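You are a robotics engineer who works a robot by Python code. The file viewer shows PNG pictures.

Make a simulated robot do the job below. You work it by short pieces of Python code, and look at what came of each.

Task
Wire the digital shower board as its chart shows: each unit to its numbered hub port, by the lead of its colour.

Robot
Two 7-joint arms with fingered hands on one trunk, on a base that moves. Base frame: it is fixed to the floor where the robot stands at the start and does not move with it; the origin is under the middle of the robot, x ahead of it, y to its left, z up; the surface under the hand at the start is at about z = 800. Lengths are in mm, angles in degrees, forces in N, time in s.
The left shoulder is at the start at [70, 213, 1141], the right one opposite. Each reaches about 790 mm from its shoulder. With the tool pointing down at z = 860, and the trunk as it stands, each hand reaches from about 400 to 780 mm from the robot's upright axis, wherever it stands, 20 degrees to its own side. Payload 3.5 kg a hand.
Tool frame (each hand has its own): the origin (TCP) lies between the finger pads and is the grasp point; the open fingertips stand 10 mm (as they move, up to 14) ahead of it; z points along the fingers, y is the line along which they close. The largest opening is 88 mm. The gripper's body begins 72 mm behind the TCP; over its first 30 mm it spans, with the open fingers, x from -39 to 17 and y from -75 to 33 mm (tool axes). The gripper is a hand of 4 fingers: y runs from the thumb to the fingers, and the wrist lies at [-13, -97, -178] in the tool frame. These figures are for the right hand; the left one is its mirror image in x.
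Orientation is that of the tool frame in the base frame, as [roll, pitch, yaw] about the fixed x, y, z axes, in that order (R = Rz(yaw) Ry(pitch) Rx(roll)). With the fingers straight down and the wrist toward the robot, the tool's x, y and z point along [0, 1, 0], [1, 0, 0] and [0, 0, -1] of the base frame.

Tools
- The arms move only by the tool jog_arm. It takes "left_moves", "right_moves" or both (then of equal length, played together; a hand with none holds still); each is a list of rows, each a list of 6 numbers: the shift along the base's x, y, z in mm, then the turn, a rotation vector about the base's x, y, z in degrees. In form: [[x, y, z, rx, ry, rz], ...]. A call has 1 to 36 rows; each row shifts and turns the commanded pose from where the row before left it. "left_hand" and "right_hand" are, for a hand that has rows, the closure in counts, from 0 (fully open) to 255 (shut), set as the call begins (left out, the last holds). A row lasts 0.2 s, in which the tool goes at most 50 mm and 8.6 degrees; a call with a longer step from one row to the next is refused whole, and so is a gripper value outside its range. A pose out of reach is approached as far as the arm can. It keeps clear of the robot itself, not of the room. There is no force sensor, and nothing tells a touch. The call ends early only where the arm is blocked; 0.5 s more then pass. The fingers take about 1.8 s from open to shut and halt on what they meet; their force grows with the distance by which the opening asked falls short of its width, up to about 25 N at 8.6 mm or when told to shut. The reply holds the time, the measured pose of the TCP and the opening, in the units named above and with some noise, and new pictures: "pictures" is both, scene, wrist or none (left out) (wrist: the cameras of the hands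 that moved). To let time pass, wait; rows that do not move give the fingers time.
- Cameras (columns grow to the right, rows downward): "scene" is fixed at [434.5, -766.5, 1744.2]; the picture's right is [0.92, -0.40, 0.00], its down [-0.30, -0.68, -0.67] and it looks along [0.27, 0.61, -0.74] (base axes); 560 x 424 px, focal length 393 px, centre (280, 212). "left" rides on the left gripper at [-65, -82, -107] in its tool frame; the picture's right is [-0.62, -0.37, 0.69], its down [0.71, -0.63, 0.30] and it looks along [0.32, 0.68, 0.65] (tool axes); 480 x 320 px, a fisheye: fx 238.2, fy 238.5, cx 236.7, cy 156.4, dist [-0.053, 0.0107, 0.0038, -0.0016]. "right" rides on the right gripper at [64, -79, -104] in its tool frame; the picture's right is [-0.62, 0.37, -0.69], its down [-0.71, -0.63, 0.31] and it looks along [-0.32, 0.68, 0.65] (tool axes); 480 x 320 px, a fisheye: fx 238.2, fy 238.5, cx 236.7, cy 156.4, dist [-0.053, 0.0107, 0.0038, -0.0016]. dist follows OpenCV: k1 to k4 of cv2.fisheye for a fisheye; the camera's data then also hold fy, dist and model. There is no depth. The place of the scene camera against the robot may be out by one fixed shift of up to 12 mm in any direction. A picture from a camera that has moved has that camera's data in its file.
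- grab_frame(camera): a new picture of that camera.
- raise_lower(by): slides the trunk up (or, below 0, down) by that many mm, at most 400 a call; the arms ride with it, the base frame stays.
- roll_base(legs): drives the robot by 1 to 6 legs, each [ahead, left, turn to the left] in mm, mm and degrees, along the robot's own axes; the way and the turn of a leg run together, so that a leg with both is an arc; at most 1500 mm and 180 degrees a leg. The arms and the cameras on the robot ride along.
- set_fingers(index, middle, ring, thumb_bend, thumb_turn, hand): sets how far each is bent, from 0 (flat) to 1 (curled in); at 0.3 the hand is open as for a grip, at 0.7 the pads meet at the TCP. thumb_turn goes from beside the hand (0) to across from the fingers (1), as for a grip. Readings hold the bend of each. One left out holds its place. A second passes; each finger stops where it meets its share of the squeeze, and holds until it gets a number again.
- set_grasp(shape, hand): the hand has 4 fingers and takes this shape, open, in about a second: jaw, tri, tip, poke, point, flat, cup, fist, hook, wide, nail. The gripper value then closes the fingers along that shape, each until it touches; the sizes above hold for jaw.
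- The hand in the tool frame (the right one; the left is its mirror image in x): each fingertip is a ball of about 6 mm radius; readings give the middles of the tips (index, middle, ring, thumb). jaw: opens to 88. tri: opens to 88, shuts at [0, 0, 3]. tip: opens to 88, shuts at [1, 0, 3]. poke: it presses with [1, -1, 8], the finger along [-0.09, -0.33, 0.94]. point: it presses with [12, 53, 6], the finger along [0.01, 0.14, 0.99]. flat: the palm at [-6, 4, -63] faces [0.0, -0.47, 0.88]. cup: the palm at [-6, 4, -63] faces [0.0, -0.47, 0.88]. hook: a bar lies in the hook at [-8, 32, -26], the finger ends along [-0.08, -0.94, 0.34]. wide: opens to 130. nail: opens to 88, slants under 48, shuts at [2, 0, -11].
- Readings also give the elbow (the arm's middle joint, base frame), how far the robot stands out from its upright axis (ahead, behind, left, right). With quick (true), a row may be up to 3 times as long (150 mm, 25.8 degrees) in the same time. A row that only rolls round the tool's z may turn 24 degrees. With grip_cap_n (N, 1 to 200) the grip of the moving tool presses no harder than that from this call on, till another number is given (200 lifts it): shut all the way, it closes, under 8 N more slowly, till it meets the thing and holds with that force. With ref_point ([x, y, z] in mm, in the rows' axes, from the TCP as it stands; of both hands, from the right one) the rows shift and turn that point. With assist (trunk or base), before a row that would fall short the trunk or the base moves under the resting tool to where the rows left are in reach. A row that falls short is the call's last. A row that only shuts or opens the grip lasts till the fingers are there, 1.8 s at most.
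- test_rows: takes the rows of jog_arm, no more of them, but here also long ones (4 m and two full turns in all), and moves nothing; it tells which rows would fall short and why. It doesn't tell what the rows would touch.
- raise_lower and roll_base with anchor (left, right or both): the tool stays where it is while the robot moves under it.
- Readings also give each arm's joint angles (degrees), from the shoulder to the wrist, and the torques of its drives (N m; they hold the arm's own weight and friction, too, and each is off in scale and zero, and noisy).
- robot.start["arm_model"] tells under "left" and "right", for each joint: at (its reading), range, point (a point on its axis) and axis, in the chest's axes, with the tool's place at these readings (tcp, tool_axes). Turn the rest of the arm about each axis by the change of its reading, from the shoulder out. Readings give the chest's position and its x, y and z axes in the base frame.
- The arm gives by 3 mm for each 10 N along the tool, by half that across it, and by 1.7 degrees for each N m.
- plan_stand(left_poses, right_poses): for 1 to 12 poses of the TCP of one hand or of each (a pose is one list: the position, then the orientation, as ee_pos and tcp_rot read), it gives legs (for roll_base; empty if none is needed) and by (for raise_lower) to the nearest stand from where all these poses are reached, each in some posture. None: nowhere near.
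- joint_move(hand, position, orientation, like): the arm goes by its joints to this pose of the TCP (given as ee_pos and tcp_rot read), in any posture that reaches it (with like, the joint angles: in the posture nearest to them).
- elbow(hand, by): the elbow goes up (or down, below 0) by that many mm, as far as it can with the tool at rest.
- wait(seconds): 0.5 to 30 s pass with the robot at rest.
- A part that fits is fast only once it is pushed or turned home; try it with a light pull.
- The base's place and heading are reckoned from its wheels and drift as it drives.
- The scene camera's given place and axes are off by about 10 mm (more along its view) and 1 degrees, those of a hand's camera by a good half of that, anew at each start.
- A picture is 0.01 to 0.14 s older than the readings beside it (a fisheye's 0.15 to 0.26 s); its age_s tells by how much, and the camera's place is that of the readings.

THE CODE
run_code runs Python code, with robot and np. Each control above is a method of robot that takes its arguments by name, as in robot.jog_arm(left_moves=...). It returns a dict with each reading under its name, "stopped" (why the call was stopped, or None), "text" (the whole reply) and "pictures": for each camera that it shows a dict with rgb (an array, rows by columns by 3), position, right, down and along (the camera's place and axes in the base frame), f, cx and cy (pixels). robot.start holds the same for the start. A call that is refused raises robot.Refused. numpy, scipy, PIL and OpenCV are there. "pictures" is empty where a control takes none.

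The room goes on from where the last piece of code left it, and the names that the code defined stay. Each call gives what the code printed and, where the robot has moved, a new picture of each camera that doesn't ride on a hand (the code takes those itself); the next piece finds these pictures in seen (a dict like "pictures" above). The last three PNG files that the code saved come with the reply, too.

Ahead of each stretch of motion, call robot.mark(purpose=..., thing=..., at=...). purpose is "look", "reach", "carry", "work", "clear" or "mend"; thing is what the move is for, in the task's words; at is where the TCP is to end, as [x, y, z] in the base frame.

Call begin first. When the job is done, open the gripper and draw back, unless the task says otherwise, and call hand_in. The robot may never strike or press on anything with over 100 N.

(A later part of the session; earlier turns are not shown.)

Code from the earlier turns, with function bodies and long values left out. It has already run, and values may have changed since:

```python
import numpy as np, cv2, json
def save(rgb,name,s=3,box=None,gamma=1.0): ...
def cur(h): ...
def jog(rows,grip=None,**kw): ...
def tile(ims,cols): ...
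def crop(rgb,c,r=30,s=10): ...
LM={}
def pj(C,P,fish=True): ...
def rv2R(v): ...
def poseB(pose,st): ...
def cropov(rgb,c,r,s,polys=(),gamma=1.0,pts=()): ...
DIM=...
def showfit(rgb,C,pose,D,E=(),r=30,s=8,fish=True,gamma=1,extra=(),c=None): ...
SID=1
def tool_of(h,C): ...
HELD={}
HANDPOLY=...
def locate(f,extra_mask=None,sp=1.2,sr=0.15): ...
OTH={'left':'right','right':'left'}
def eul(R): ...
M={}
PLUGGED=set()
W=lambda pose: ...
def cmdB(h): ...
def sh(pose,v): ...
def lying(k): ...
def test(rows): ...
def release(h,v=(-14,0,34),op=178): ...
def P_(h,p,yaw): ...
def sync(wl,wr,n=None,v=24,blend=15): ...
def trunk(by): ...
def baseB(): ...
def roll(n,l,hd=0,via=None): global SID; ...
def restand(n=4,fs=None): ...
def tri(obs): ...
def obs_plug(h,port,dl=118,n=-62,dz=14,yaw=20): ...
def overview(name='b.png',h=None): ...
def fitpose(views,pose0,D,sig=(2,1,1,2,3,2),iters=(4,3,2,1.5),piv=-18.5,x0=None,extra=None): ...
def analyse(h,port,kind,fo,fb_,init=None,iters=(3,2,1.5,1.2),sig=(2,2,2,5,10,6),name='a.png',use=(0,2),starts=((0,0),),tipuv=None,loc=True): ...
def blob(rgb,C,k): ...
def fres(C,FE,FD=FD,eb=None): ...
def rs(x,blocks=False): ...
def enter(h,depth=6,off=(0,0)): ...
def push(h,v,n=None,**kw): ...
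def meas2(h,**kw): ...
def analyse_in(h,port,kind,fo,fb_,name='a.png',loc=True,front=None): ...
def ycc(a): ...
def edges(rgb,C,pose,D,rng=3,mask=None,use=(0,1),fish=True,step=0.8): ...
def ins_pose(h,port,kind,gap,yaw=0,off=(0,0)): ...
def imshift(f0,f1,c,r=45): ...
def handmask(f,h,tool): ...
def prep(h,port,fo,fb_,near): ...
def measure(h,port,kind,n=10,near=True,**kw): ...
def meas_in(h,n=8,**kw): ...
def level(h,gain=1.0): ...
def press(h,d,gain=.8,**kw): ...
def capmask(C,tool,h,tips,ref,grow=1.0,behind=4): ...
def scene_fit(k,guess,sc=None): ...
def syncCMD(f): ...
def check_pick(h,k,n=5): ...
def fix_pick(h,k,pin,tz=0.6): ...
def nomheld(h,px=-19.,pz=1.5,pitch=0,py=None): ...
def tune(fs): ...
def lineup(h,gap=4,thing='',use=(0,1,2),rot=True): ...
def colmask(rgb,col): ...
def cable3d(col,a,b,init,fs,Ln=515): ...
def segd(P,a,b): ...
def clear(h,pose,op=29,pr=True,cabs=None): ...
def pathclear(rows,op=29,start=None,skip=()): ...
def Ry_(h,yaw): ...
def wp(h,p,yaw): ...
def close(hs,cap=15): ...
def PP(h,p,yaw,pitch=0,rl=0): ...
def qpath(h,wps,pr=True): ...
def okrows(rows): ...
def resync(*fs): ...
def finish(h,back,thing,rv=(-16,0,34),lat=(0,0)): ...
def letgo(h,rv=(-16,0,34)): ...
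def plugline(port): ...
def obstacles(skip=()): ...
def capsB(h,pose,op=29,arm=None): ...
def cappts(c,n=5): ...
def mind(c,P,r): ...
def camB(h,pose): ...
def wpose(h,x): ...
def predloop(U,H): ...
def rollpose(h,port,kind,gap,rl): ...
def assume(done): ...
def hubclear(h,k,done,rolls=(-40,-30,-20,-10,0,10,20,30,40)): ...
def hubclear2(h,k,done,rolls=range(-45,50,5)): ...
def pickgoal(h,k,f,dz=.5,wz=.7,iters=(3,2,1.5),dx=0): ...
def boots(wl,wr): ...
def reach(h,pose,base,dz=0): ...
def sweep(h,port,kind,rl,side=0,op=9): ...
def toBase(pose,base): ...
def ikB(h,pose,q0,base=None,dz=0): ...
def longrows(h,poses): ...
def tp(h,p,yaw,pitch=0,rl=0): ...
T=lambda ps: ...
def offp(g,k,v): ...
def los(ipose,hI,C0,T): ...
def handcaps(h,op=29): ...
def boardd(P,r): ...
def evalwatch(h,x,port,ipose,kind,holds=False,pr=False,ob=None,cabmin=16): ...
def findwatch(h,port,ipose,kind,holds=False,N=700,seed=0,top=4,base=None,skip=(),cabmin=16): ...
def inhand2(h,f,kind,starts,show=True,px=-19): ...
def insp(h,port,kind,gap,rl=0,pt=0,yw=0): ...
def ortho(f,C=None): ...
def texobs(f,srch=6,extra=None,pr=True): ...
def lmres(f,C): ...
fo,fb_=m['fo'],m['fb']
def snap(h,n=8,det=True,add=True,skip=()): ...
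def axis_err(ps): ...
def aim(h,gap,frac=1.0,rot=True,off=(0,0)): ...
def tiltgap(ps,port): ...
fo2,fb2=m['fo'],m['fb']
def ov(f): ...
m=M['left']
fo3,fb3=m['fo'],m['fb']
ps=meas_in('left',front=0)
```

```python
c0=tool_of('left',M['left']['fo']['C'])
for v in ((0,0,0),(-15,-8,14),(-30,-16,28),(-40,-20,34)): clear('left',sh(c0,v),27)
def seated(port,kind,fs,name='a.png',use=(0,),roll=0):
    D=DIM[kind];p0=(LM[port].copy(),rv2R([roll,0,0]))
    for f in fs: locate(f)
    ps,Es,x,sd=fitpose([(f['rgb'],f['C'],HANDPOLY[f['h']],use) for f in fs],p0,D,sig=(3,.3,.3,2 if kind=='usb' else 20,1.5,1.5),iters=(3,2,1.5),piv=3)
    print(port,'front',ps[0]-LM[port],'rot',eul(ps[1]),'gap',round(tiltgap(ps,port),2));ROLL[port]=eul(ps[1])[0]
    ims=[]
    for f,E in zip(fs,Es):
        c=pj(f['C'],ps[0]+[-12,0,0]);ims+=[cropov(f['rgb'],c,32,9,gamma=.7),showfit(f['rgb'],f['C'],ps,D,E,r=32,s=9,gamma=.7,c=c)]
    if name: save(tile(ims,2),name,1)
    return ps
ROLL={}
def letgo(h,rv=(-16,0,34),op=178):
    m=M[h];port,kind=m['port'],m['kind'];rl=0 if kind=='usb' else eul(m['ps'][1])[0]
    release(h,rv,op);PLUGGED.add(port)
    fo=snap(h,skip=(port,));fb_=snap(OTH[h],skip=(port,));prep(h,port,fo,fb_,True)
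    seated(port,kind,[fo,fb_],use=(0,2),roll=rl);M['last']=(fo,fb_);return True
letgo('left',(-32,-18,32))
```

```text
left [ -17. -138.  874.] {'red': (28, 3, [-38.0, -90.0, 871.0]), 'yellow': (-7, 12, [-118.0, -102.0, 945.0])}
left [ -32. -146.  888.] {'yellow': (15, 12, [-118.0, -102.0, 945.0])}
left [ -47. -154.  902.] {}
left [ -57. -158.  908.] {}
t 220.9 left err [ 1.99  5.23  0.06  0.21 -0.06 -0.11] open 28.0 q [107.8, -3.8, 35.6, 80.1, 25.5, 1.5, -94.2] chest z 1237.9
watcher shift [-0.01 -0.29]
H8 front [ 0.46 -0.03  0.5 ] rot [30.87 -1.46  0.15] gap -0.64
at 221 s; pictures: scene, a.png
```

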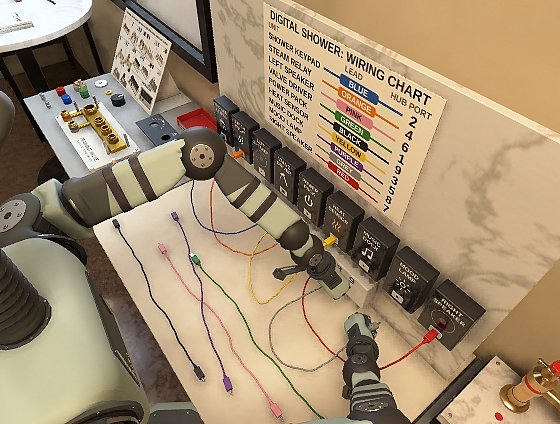

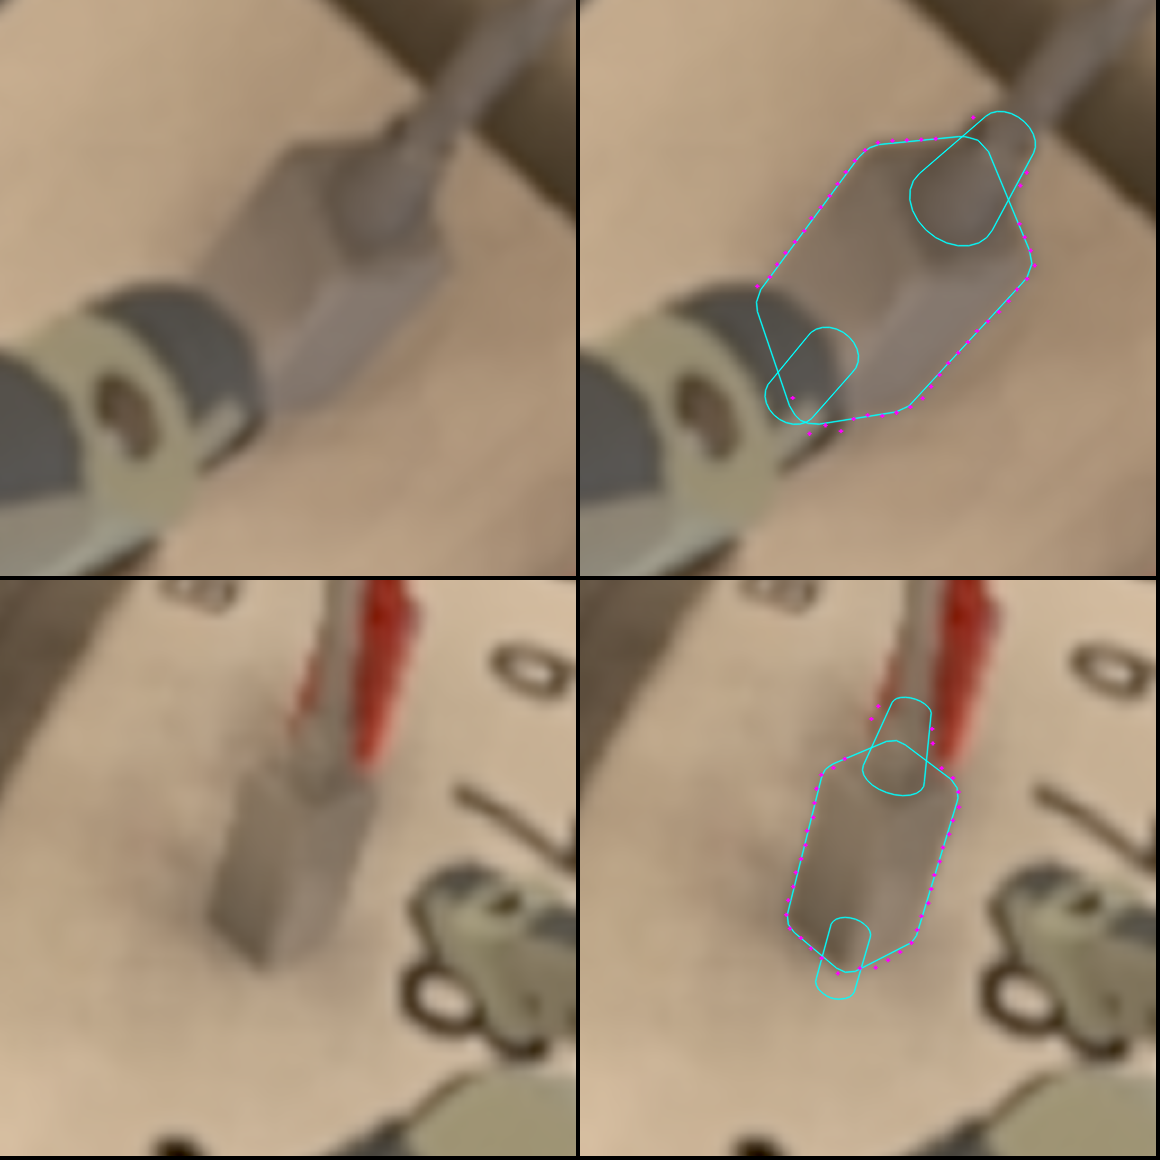

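```python
PL0=set(PLUGGED);fo,fb_=M['last'];syncCMD(fo);syncCMD(fb_)
HELD['right']=inhand2('right',fb_,'barrel',[(0,-4,0),(0,0,0),(0,-8,0)],px=-18)
ip=ins_pose('right','U8','barrel',4);XW=findwatch('left','U8',ip,'barrel',False,N=500,top=3)
```

```text
(0, -4, 0) 49.0 pinch [-17.63   0.56   0.87] rot [-3.47  0.1  -2.62]
(0, 0, 0) 50.0 pinch [-17.57   0.62   0.85] rot [-3.29  0.33 -2.69]
(0, -8, 0) 50.0 pinch [-17.66   0.52   0.89] rot [-3.37  0.16 -2.36]
[ -33. -193. 1024.   -1.    4.   -1.] cost 6.7 dist 252 az 51 el 20 | cable 65 hand 30 board 24 table 216 | img 22 los cable 102 tip 9 front 2 own 14
     ik [124.   1.  23.  90. -12.   2. -88.] 0.0
[ -33. -190. 1034.    1.    2.    0.] cost 6.7 dist 256 az 50 el 21 | cable 67 hand 33 board 24 table 225 | img 33 los cable 103 tip 8 front 2 own 21
     ik [126.   1.  23.  92. -10.   4. -87.] 0.1
[ -36. -174. 1030.    5.    5.    2.] cost 6.8 dist 265 az 50 el 22 | cable 52 hand 47 board 24 table 220 | img 32 los cable 103 tip 8 front 2 own 20
     ik [127.   1.  23.  93.  -6.   3. -83.] 0.1
at 221 s; pictures: a.png
```

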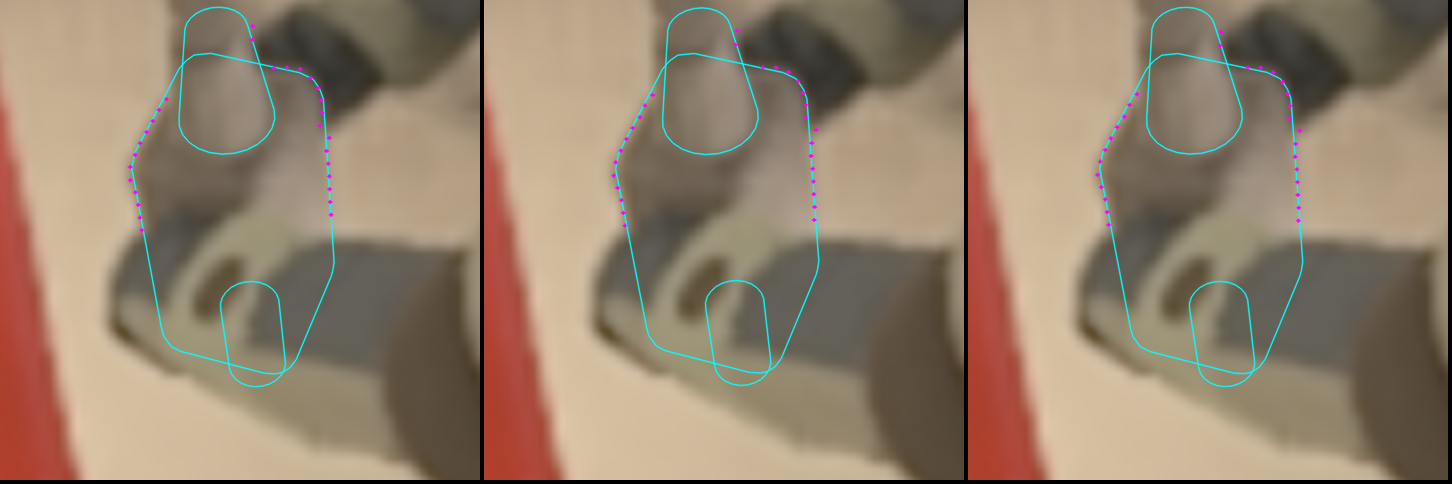

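```python
import inspect,time
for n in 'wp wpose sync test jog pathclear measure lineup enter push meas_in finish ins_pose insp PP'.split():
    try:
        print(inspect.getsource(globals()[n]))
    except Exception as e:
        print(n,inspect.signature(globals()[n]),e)
```

```text
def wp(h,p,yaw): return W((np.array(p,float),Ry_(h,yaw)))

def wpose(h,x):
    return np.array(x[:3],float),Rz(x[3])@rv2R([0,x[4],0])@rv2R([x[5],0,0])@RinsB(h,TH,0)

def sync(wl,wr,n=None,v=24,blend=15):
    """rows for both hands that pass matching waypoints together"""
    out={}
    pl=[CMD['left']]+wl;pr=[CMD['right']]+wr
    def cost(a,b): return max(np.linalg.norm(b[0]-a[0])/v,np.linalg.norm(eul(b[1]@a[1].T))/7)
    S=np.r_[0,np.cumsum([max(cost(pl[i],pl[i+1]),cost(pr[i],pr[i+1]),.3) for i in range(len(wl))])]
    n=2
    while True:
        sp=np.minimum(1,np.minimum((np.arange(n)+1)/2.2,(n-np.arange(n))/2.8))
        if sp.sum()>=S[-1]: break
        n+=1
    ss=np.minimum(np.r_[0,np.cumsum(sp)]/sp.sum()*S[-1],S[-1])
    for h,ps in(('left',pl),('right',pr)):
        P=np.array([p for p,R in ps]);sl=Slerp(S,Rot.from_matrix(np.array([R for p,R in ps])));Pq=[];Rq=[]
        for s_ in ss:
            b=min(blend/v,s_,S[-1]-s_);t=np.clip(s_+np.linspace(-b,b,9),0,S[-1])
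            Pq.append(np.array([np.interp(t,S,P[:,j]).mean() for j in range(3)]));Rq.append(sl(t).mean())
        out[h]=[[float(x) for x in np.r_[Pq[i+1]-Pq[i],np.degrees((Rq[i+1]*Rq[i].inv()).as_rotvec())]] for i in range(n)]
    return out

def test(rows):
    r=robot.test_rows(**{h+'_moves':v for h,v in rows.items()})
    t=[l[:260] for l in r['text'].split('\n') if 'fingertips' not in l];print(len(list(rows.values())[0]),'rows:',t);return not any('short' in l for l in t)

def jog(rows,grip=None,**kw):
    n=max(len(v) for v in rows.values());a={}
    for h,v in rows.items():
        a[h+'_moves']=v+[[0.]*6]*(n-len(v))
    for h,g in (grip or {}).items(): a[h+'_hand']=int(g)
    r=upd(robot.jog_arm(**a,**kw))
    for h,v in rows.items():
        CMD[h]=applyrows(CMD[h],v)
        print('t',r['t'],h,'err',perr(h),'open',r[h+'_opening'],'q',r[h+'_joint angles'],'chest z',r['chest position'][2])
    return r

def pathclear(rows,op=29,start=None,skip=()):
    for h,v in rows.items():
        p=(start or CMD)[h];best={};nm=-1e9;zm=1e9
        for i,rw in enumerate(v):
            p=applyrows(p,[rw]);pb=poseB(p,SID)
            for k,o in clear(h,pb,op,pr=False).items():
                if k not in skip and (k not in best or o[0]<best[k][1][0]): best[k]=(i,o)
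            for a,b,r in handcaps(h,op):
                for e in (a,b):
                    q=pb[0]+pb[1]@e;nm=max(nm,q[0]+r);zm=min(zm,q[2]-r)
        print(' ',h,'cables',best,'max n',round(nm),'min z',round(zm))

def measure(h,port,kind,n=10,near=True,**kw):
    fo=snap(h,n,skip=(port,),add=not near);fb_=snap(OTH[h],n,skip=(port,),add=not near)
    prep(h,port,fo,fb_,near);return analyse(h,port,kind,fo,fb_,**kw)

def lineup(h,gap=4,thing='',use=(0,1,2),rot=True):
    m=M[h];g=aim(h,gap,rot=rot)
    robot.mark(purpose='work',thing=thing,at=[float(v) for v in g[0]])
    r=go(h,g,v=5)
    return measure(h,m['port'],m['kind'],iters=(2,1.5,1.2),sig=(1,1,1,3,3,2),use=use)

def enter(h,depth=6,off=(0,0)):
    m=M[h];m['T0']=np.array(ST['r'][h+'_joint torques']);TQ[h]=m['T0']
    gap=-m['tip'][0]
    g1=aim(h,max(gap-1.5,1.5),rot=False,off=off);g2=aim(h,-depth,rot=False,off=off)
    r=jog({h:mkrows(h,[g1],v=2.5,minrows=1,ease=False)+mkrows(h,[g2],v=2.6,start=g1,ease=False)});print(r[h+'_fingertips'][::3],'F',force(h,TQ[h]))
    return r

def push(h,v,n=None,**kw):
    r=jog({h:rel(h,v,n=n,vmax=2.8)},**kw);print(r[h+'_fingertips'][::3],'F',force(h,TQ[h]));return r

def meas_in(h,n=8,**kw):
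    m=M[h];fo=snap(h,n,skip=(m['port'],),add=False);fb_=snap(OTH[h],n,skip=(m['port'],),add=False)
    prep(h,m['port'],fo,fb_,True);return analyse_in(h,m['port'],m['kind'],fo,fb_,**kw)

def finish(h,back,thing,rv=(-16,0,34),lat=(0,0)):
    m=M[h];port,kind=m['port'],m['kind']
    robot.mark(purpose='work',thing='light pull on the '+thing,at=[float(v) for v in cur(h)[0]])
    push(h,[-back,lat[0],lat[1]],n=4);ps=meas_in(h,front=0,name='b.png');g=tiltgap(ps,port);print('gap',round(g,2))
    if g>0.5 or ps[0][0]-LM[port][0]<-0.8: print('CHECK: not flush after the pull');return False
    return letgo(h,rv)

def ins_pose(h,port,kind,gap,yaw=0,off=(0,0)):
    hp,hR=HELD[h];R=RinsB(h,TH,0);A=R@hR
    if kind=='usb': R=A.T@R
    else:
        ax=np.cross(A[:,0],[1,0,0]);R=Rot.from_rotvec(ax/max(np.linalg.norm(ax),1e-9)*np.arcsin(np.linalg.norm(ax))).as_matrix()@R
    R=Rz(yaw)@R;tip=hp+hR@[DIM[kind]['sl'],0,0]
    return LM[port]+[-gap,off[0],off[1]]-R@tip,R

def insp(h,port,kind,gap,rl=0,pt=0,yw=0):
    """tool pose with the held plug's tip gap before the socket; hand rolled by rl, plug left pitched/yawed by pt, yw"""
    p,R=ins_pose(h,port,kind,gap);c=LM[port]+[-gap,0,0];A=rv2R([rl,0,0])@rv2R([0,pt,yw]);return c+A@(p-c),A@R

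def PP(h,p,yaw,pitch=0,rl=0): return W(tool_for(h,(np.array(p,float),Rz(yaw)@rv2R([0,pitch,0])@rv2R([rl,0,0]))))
at 221 s; pictures: none, as the robot has not moved
```

```python
print(cmdB('left'),cmdB('right'),HELD)
gi=W(ins_pose('right','U8','barrel',13))
wl=[W(wpose('left',[-75,-165,975,4,0,12])),W(wpose('left',[-40,-180,1028,4,4,1]))]
wr=[wp('right',(-75,-295,930),-5),gi]
rows=sync(wl,wr);test(rows);pathclear(rows)
print(ins_pose('right','U8','barrel',13)[0])
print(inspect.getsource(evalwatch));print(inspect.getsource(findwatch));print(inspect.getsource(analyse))
```

```text
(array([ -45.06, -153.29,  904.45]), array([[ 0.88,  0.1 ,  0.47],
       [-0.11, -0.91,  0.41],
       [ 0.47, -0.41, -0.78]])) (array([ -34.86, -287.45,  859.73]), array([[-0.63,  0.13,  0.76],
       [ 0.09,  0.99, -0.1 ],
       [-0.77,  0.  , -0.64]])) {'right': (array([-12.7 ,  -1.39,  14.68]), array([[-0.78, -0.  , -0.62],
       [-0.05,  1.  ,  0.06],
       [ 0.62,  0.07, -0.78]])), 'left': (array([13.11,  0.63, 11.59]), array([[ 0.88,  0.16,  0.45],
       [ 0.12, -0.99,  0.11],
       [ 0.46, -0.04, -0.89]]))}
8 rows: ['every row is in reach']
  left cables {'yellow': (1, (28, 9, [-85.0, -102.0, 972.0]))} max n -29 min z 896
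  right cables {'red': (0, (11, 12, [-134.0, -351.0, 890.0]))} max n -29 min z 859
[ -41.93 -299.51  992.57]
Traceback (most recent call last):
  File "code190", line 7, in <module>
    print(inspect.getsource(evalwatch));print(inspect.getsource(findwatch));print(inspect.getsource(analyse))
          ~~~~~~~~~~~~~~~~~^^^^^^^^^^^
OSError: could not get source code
at 221 s; pictures: scene
```

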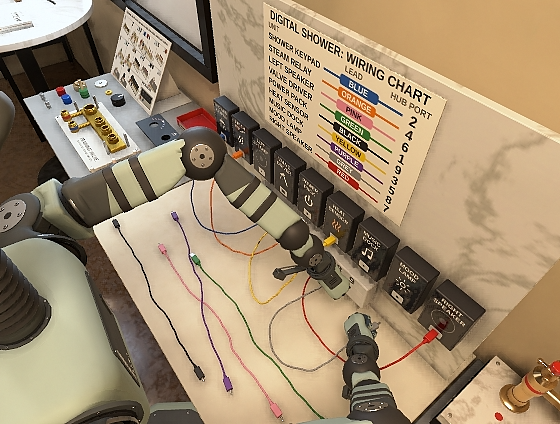

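```python
robot.mark(purpose='carry',thing='grey lead to the mood lamp',at=[float(v) for v in gi[0]])
r=jog(rows)
print(r['right_fingertips'])
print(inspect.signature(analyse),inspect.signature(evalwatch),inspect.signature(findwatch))
hp,hR=HELD['right']
o=measure('right','U8','barrel',near=False,use=(0,1,2))
```

```text
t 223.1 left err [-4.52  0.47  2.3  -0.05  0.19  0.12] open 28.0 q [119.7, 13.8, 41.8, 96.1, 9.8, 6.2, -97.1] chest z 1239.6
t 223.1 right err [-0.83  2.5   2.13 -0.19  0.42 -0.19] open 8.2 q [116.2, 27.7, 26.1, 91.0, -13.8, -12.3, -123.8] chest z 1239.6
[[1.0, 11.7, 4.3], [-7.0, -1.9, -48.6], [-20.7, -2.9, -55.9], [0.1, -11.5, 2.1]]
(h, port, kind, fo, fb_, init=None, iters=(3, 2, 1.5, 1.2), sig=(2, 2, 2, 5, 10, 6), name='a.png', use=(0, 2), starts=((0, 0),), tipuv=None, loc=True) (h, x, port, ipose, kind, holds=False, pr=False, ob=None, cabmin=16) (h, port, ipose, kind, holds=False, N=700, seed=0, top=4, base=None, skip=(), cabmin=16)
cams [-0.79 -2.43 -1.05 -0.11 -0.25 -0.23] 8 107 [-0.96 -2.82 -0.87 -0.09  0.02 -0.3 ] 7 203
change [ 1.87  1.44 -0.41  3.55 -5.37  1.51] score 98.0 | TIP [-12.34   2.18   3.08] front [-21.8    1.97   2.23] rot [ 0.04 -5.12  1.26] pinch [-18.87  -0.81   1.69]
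at 223 s; pictures: scene, a.png
```

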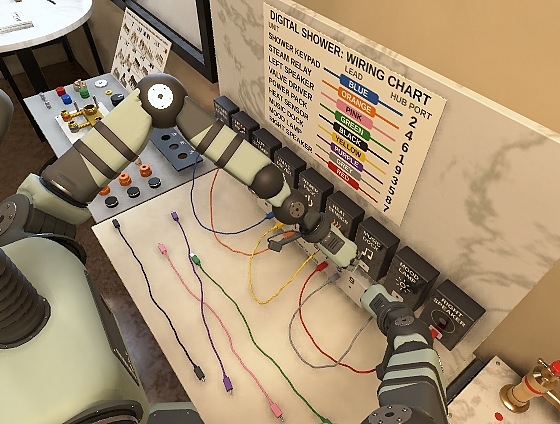

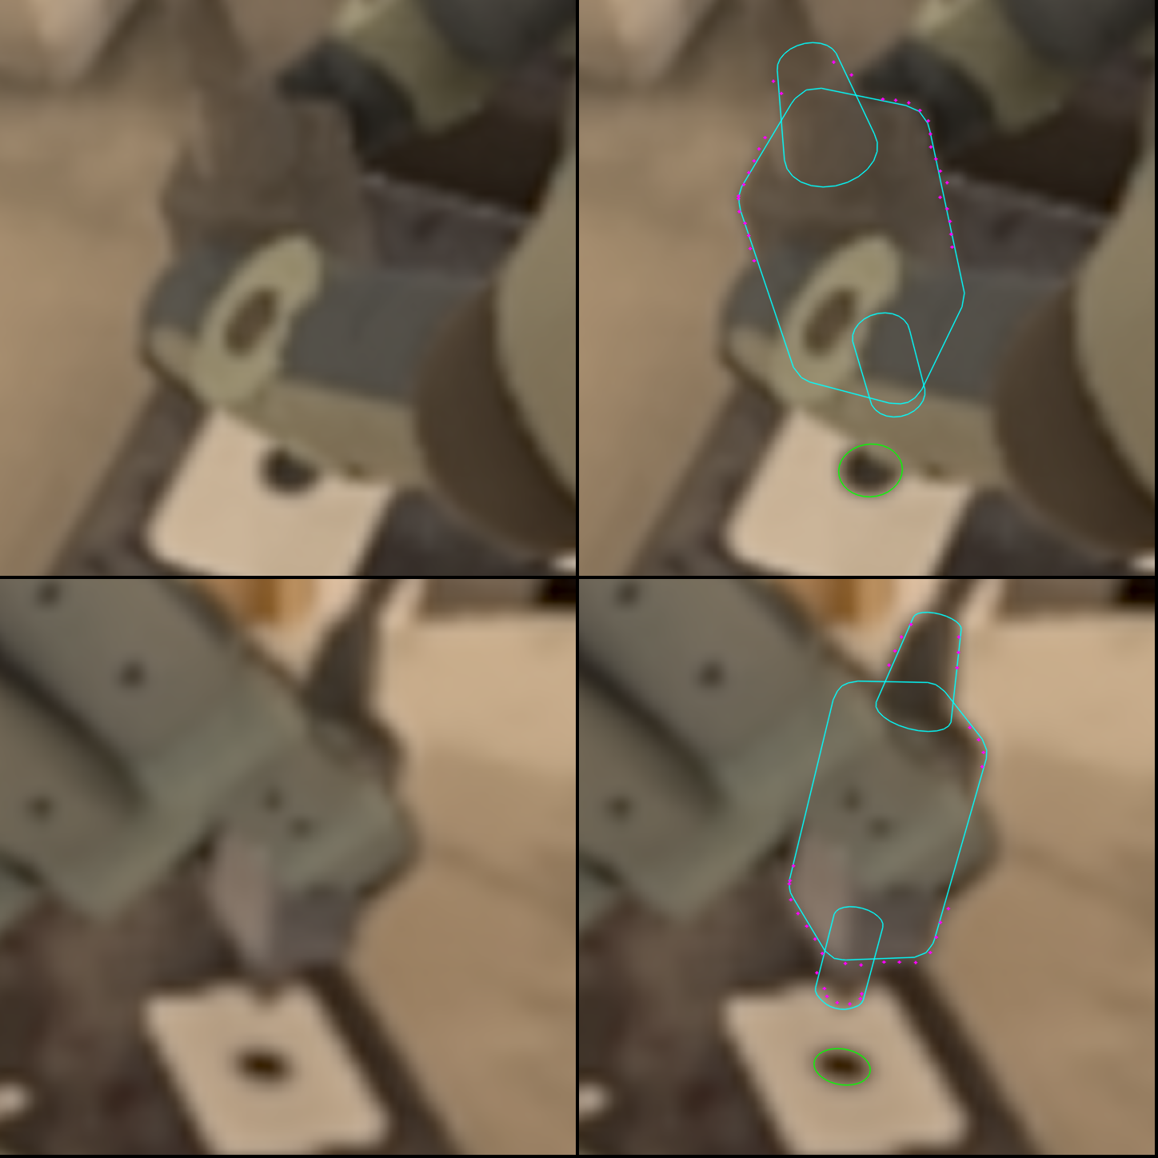

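```python
o=lineup('right',4,'grey lead into the mood lamp')
```

```text
t 224.6 right err [-1.04  3.71  0.81 -0.24  0.6  -0.01] open 8.2 q [115.0, 25.5, 27.4, 85.3, -11.3, -18.5, -118.0] chest z 1239.6
watcher shift [-0.29  0.08]
cams [-1.37 -2.83 -0.88 -0.12 -0.59 -0.27] 8 89 [-0.9  -2.81 -0.92 -0.05  0.01 -0.3 ] 7 197
change [-0.03 -0.04 -0.13 -2.17 -0.2   0.7 ] score 87.0 | TIP [-4.57  1.21 -1.11] front [-14.06   1.07  -1.17] rot [-2.13 -0.36  0.82] pinch [-18.84  -0.84   1.79]
at 225 s; pictures: scene, a.png
```

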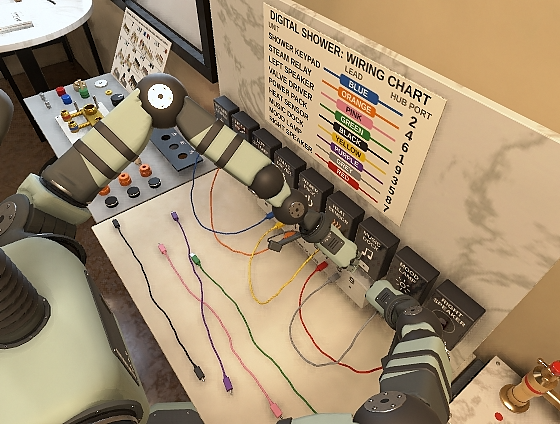

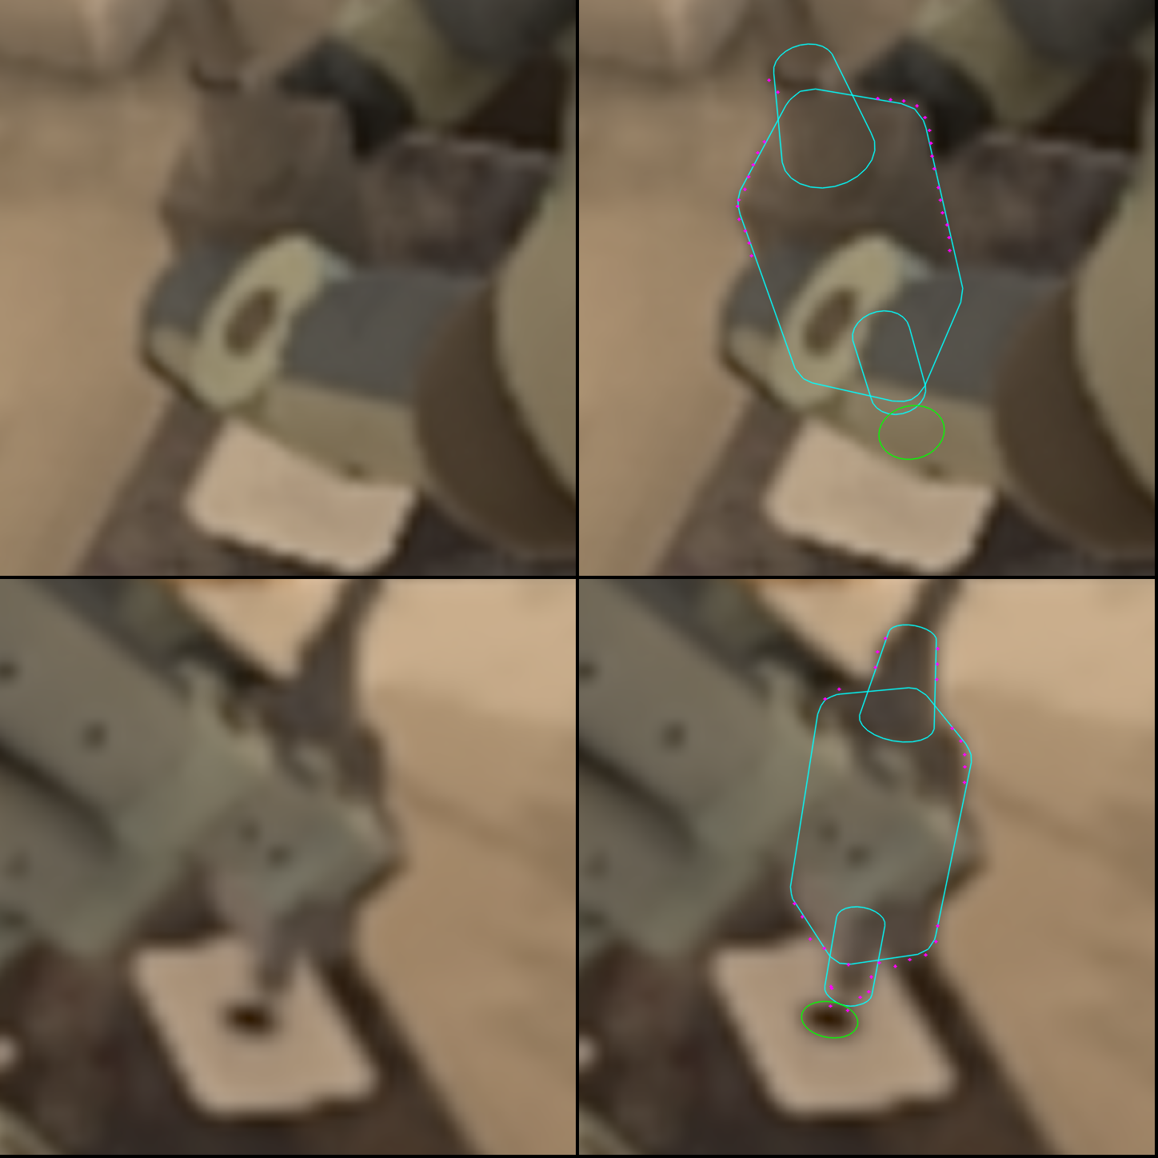

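```python
o=lineup('right',3,'grey lead into the mood lamp',rot=False)
```

```text
t 225.2 right err [-1.52  3.07 -0.   -0.16  0.62  0.24] open 8.2 q [115.1, 25.7, 27.2, 85.1, -11.4, -18.8, -118.1] chest z 1239.6
watcher shift [-0.18  0.02]
cams [-0.55 -2.44 -0.2  -0.15 -0.14 -0.42] 8 88 [-1.05 -2.85 -0.86 -0.05  0.   -0.3 ] 7 196
change [-0.41 -0.31  0.16 -1.14  0.77  0.27] score 91.0 | TIP [-3.23 -0.27 -0.58] front [-12.73  -0.46  -0.43] rot [-3.21  0.86  1.2 ] pinch [-18.46  -0.57   1.63]
at 225 s; pictures: scene, a.png
```

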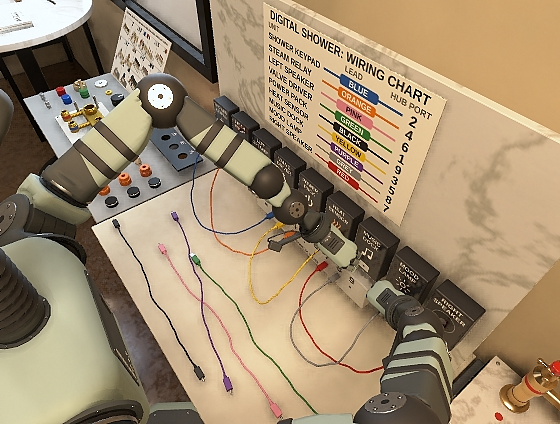

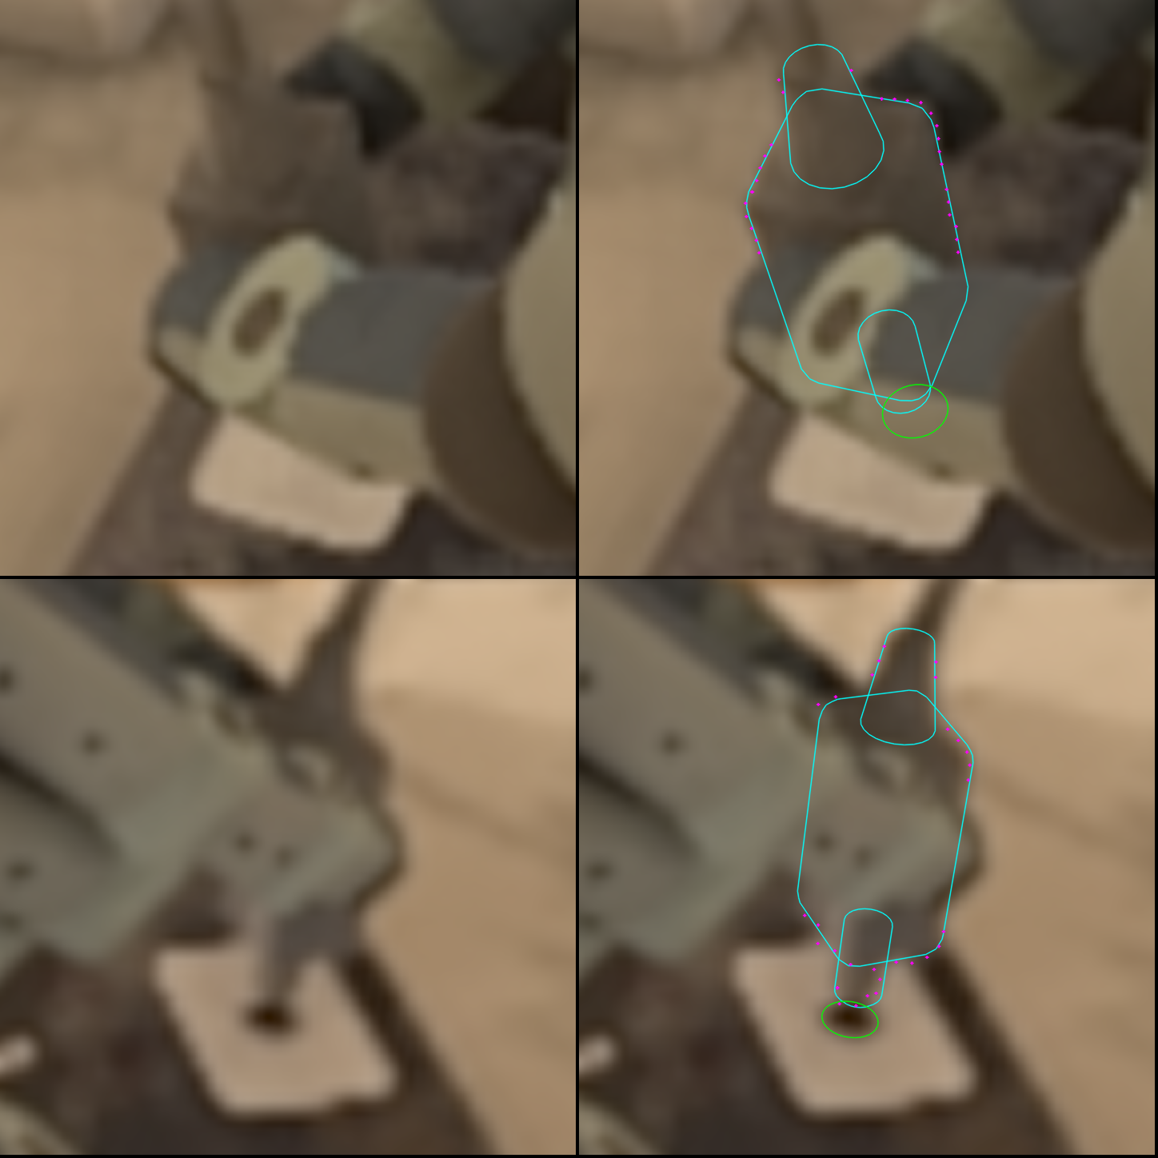

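```python
r=enter('right',5.5)
ps=meas_in('right')
```

```text
t 226.7 right err [-4.31  1.6  -0.08 -0.12  0.84  0.3 ] open 8.3 q [113.8, 24.7, 27.8, 82.0, -11.6, -20.6, -117.3] chest z 1238.8
[[-0.4, 11.1, 4.2], [1.1, -11.0, 2.7]] F [ 5.88 -0.17 -0.91]
watcher shift [-0.07  0.35]
IN: score 73.0 front [-8.71 -2.46  1.85] +- 0.15 depth 0.8 rot [-5.13 -1.49 -0.1 ] pinch [-14.91   1.69   0.32]
at 227 s; pictures: scene, a.png
```

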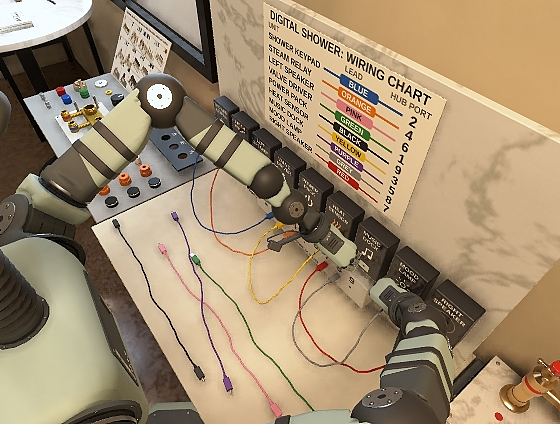

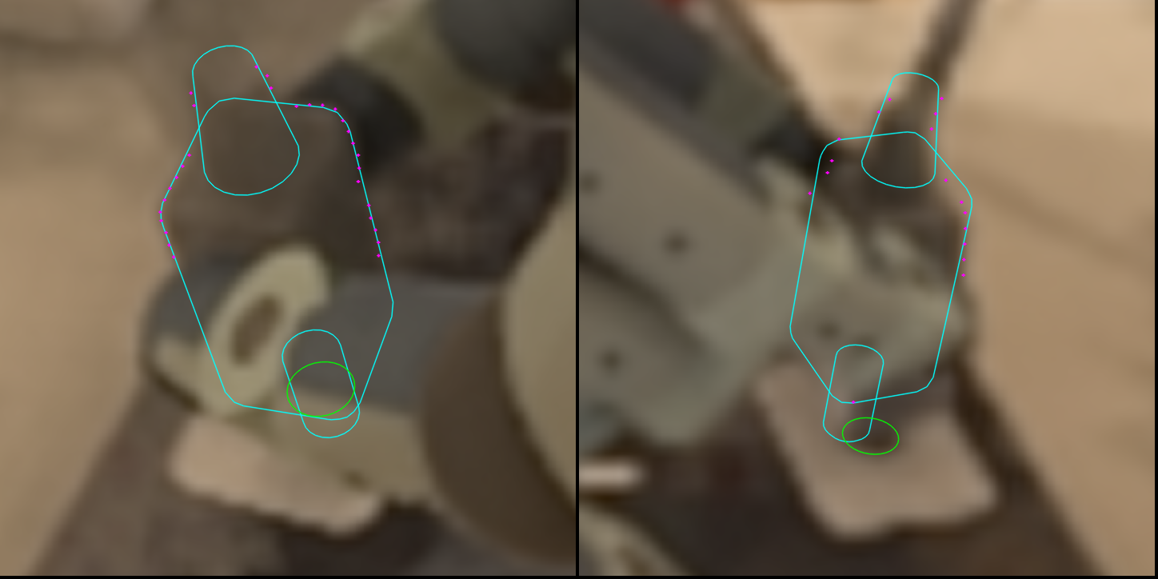

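```python
m=M['right']
fo=snap('right',20,skip=('U8',),add=False);fb_=snap('left',20,skip=('U8',),add=False)
def enh(f,port,r=24,s=14,lo=1,hi=97,off=(-8,0,0)):
    c=pj(f['C'],LM[port]+np.array(off,float));im=crop(f['rgb'],c,r,s).astype(float)
    a,b=np.percentile(im,lo),np.percentile(im,hi);return (255*np.clip((im-a)/(b-a),0,1)**.8).astype(np.uint8)
save(tile([enh(fo,'U8',r=32,s=10,off=(-18,0,0)),enh(fb_,'U8',r=32,s=10,off=(-16,0,0))],2),'a.png',1)
print(HELD['right'], fo['tips'])
```

```text
(array([-12.65,  -2.09,  11.01]), array([[-0.86,  0.03, -0.52],
       [-0.03,  1.  ,  0.09],
       [ 0.52,  0.09, -0.85]])) [[ -0.4  11.1   4.2]
 [ -7.   -1.9 -48.6]
 [-20.7  -2.9 -55.9]
 [  1.1 -11.    2.7]]
at 227 s; pictures: a.png
```

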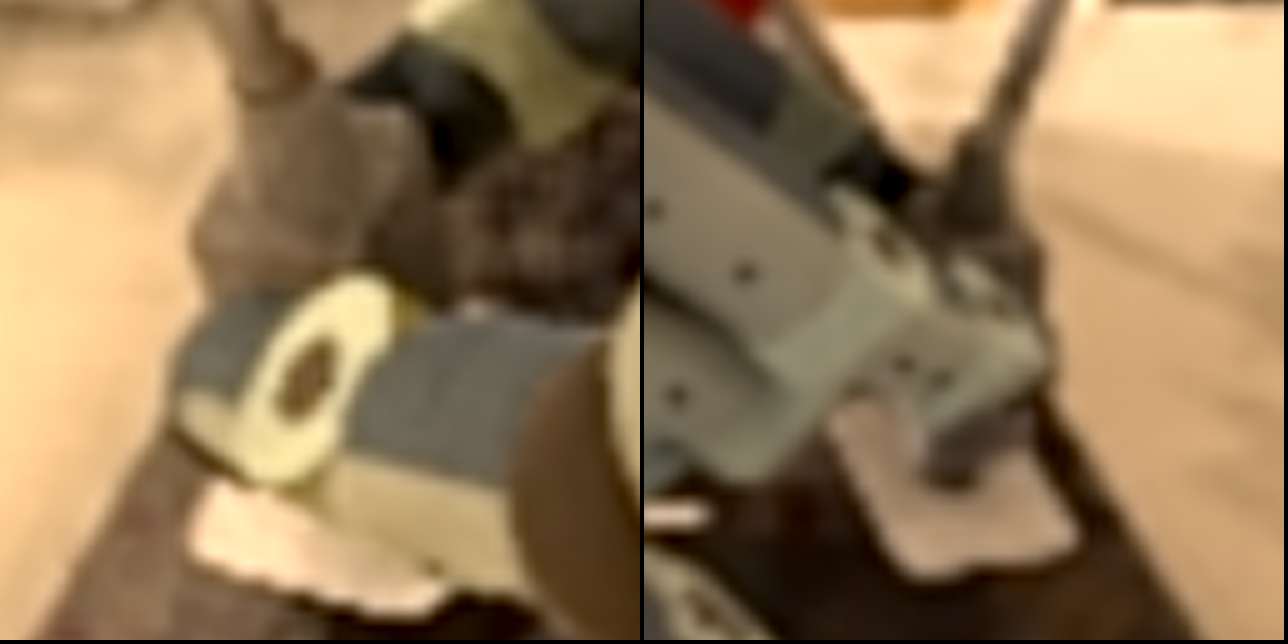

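```python
prep('right','U8',fo,fb_,True)
ps=analyse_in('right','U8','barrel',fo,fb_,front=-3.5)
```

```text
watcher shift [-0.07  0.35]
IN: score 68.0 front [-5.77 -0.26  0.2 ] +- 0.13 depth 3.7 rot [-2.71  1.96  3.45] pinch [-17.18   0.41   0.95]
at 227 s; pictures: a.png
```

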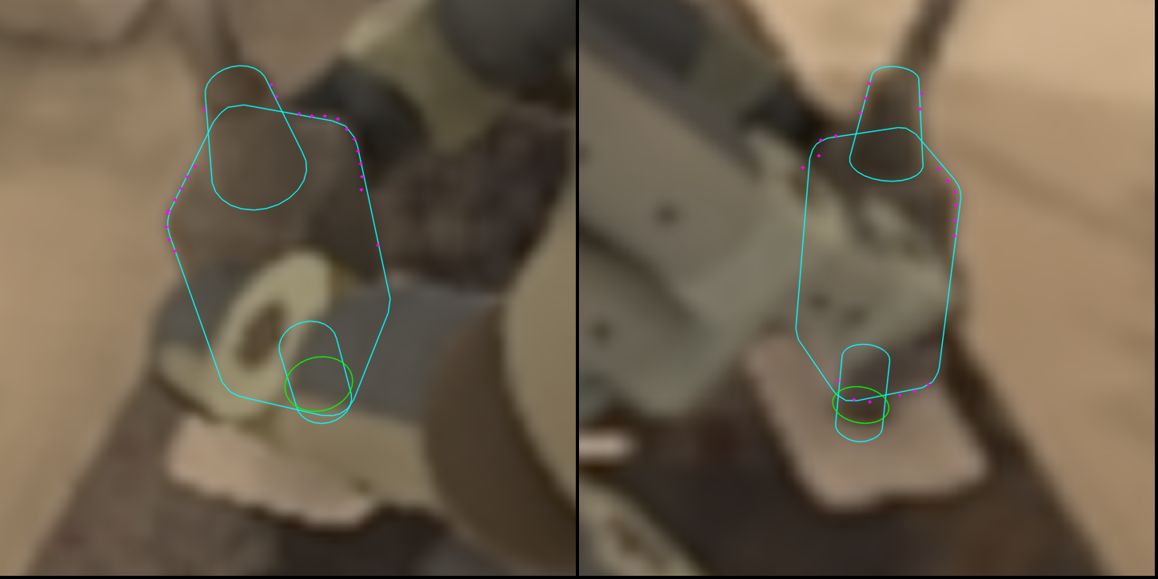

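```python
r=push('right',[10.5,1.5,-0.3])
ps=meas_in('right',front=-0.5);print(tiltgap(ps,'U8'),axis_err(ps))
m=M['right']
save(tile([enh(m['fo'],'U8',r=32,s=10,off=(-14,0,0)),enh(m['fb'],'U8',r=32,s=10,off=(-12,0,0))],2),'b.png',1)
```

```text
t 228.6 right err [-8.77  2.97 -0.08 -0.28  1.11  0.44] open 8.3 q [112.7, 23.8, 28.2, 79.6, -11.7, -22.1, -116.6] chest z 1239.9
[[-1.1, 11.6, 3.3], [2.6, -10.0, 3.0]] F [12.87 -1.52 -0.62]
watcher shift [0.14 0.22]
IN: score 74.0 front [-4.76  0.1   0.02] +- 0.18 depth 4.7 rot [ 2.57 -1.5  -3.52] pinch [-15.75   0.03   1.67]
4.174653709489501 [-1.42 -3.55]
at 229 s; pictures: scene, a.png, b.png
```

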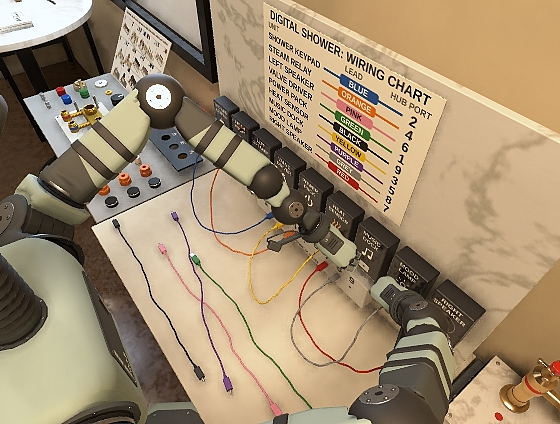

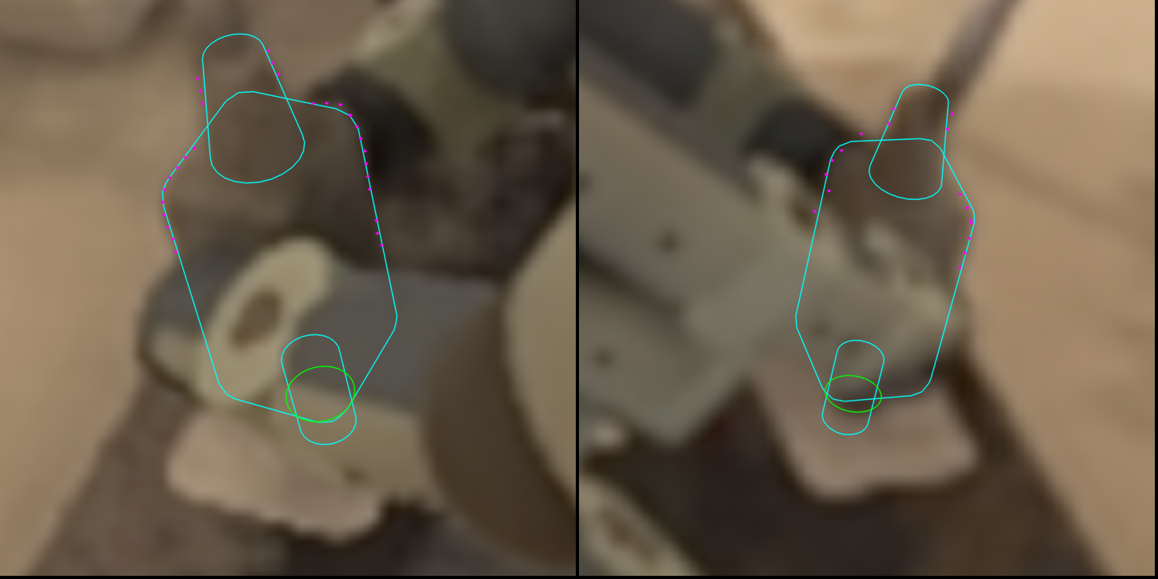

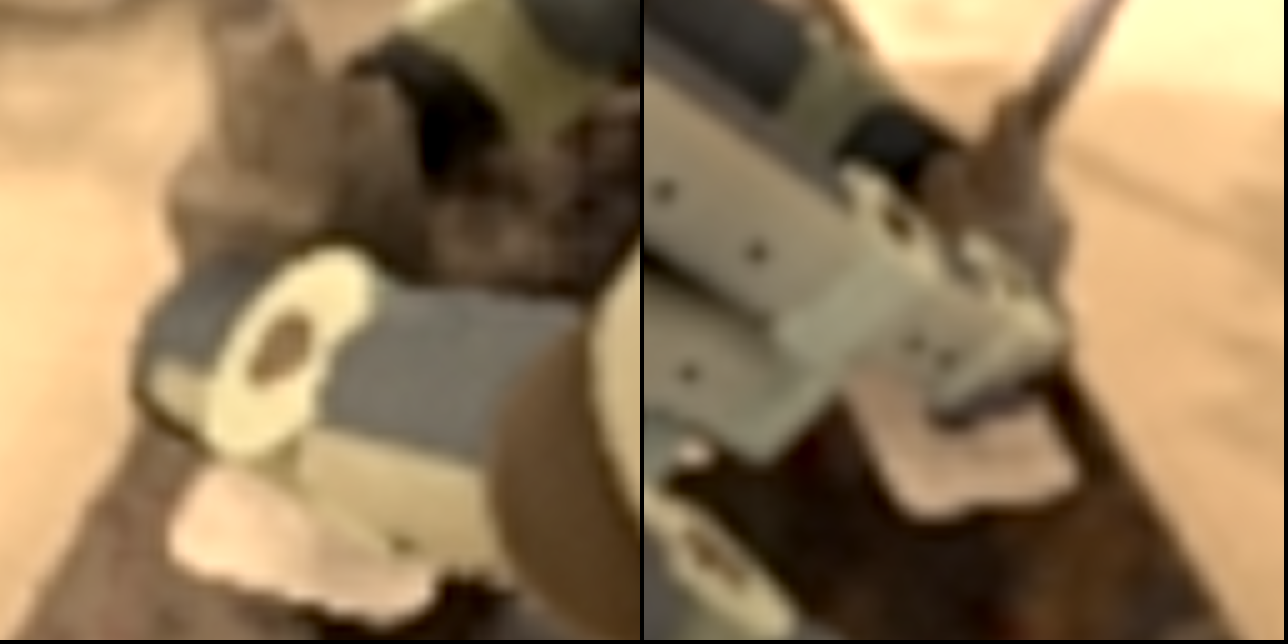

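```python
r=push('right',[3.5,-2.0,0.3],n=3)
ps=meas_in('right',front=-0.5);print(tiltgap(ps,'U8'),axis_err(ps))
m=M['right']
save(tile([enh(m['fo'],'U8',r=32,s=10,off=(-14,0,0)),enh(m['fb'],'U8',r=32,s=10,off=(-12,0,0))],2),'b.png',1)
```

```text
t 229.5 right err [-8.71  3.    0.12 -0.24  1.32  0.4 ] open 9.0 q [112.1, 23.4, 28.4, 77.8, -11.8, -23.3, -116.2] chest z 1239.9
[[0.9, 10.8, 2.7], [1.9, -10.1, 2.2]] F [15.75 -0.97 -0.52]
watcher shift [0.31 0.9 ]
IN: score 82.0 front [ 0.56  0.25 -0.07] +- 0.16 depth 10.1 rot [ 3.16 -0.32 -0.87] pinch [-15.83  -0.4    2.09]
-0.699962000246994 [-0.29 -0.88]
at 230 s; pictures: scene, a.png, b.png
```

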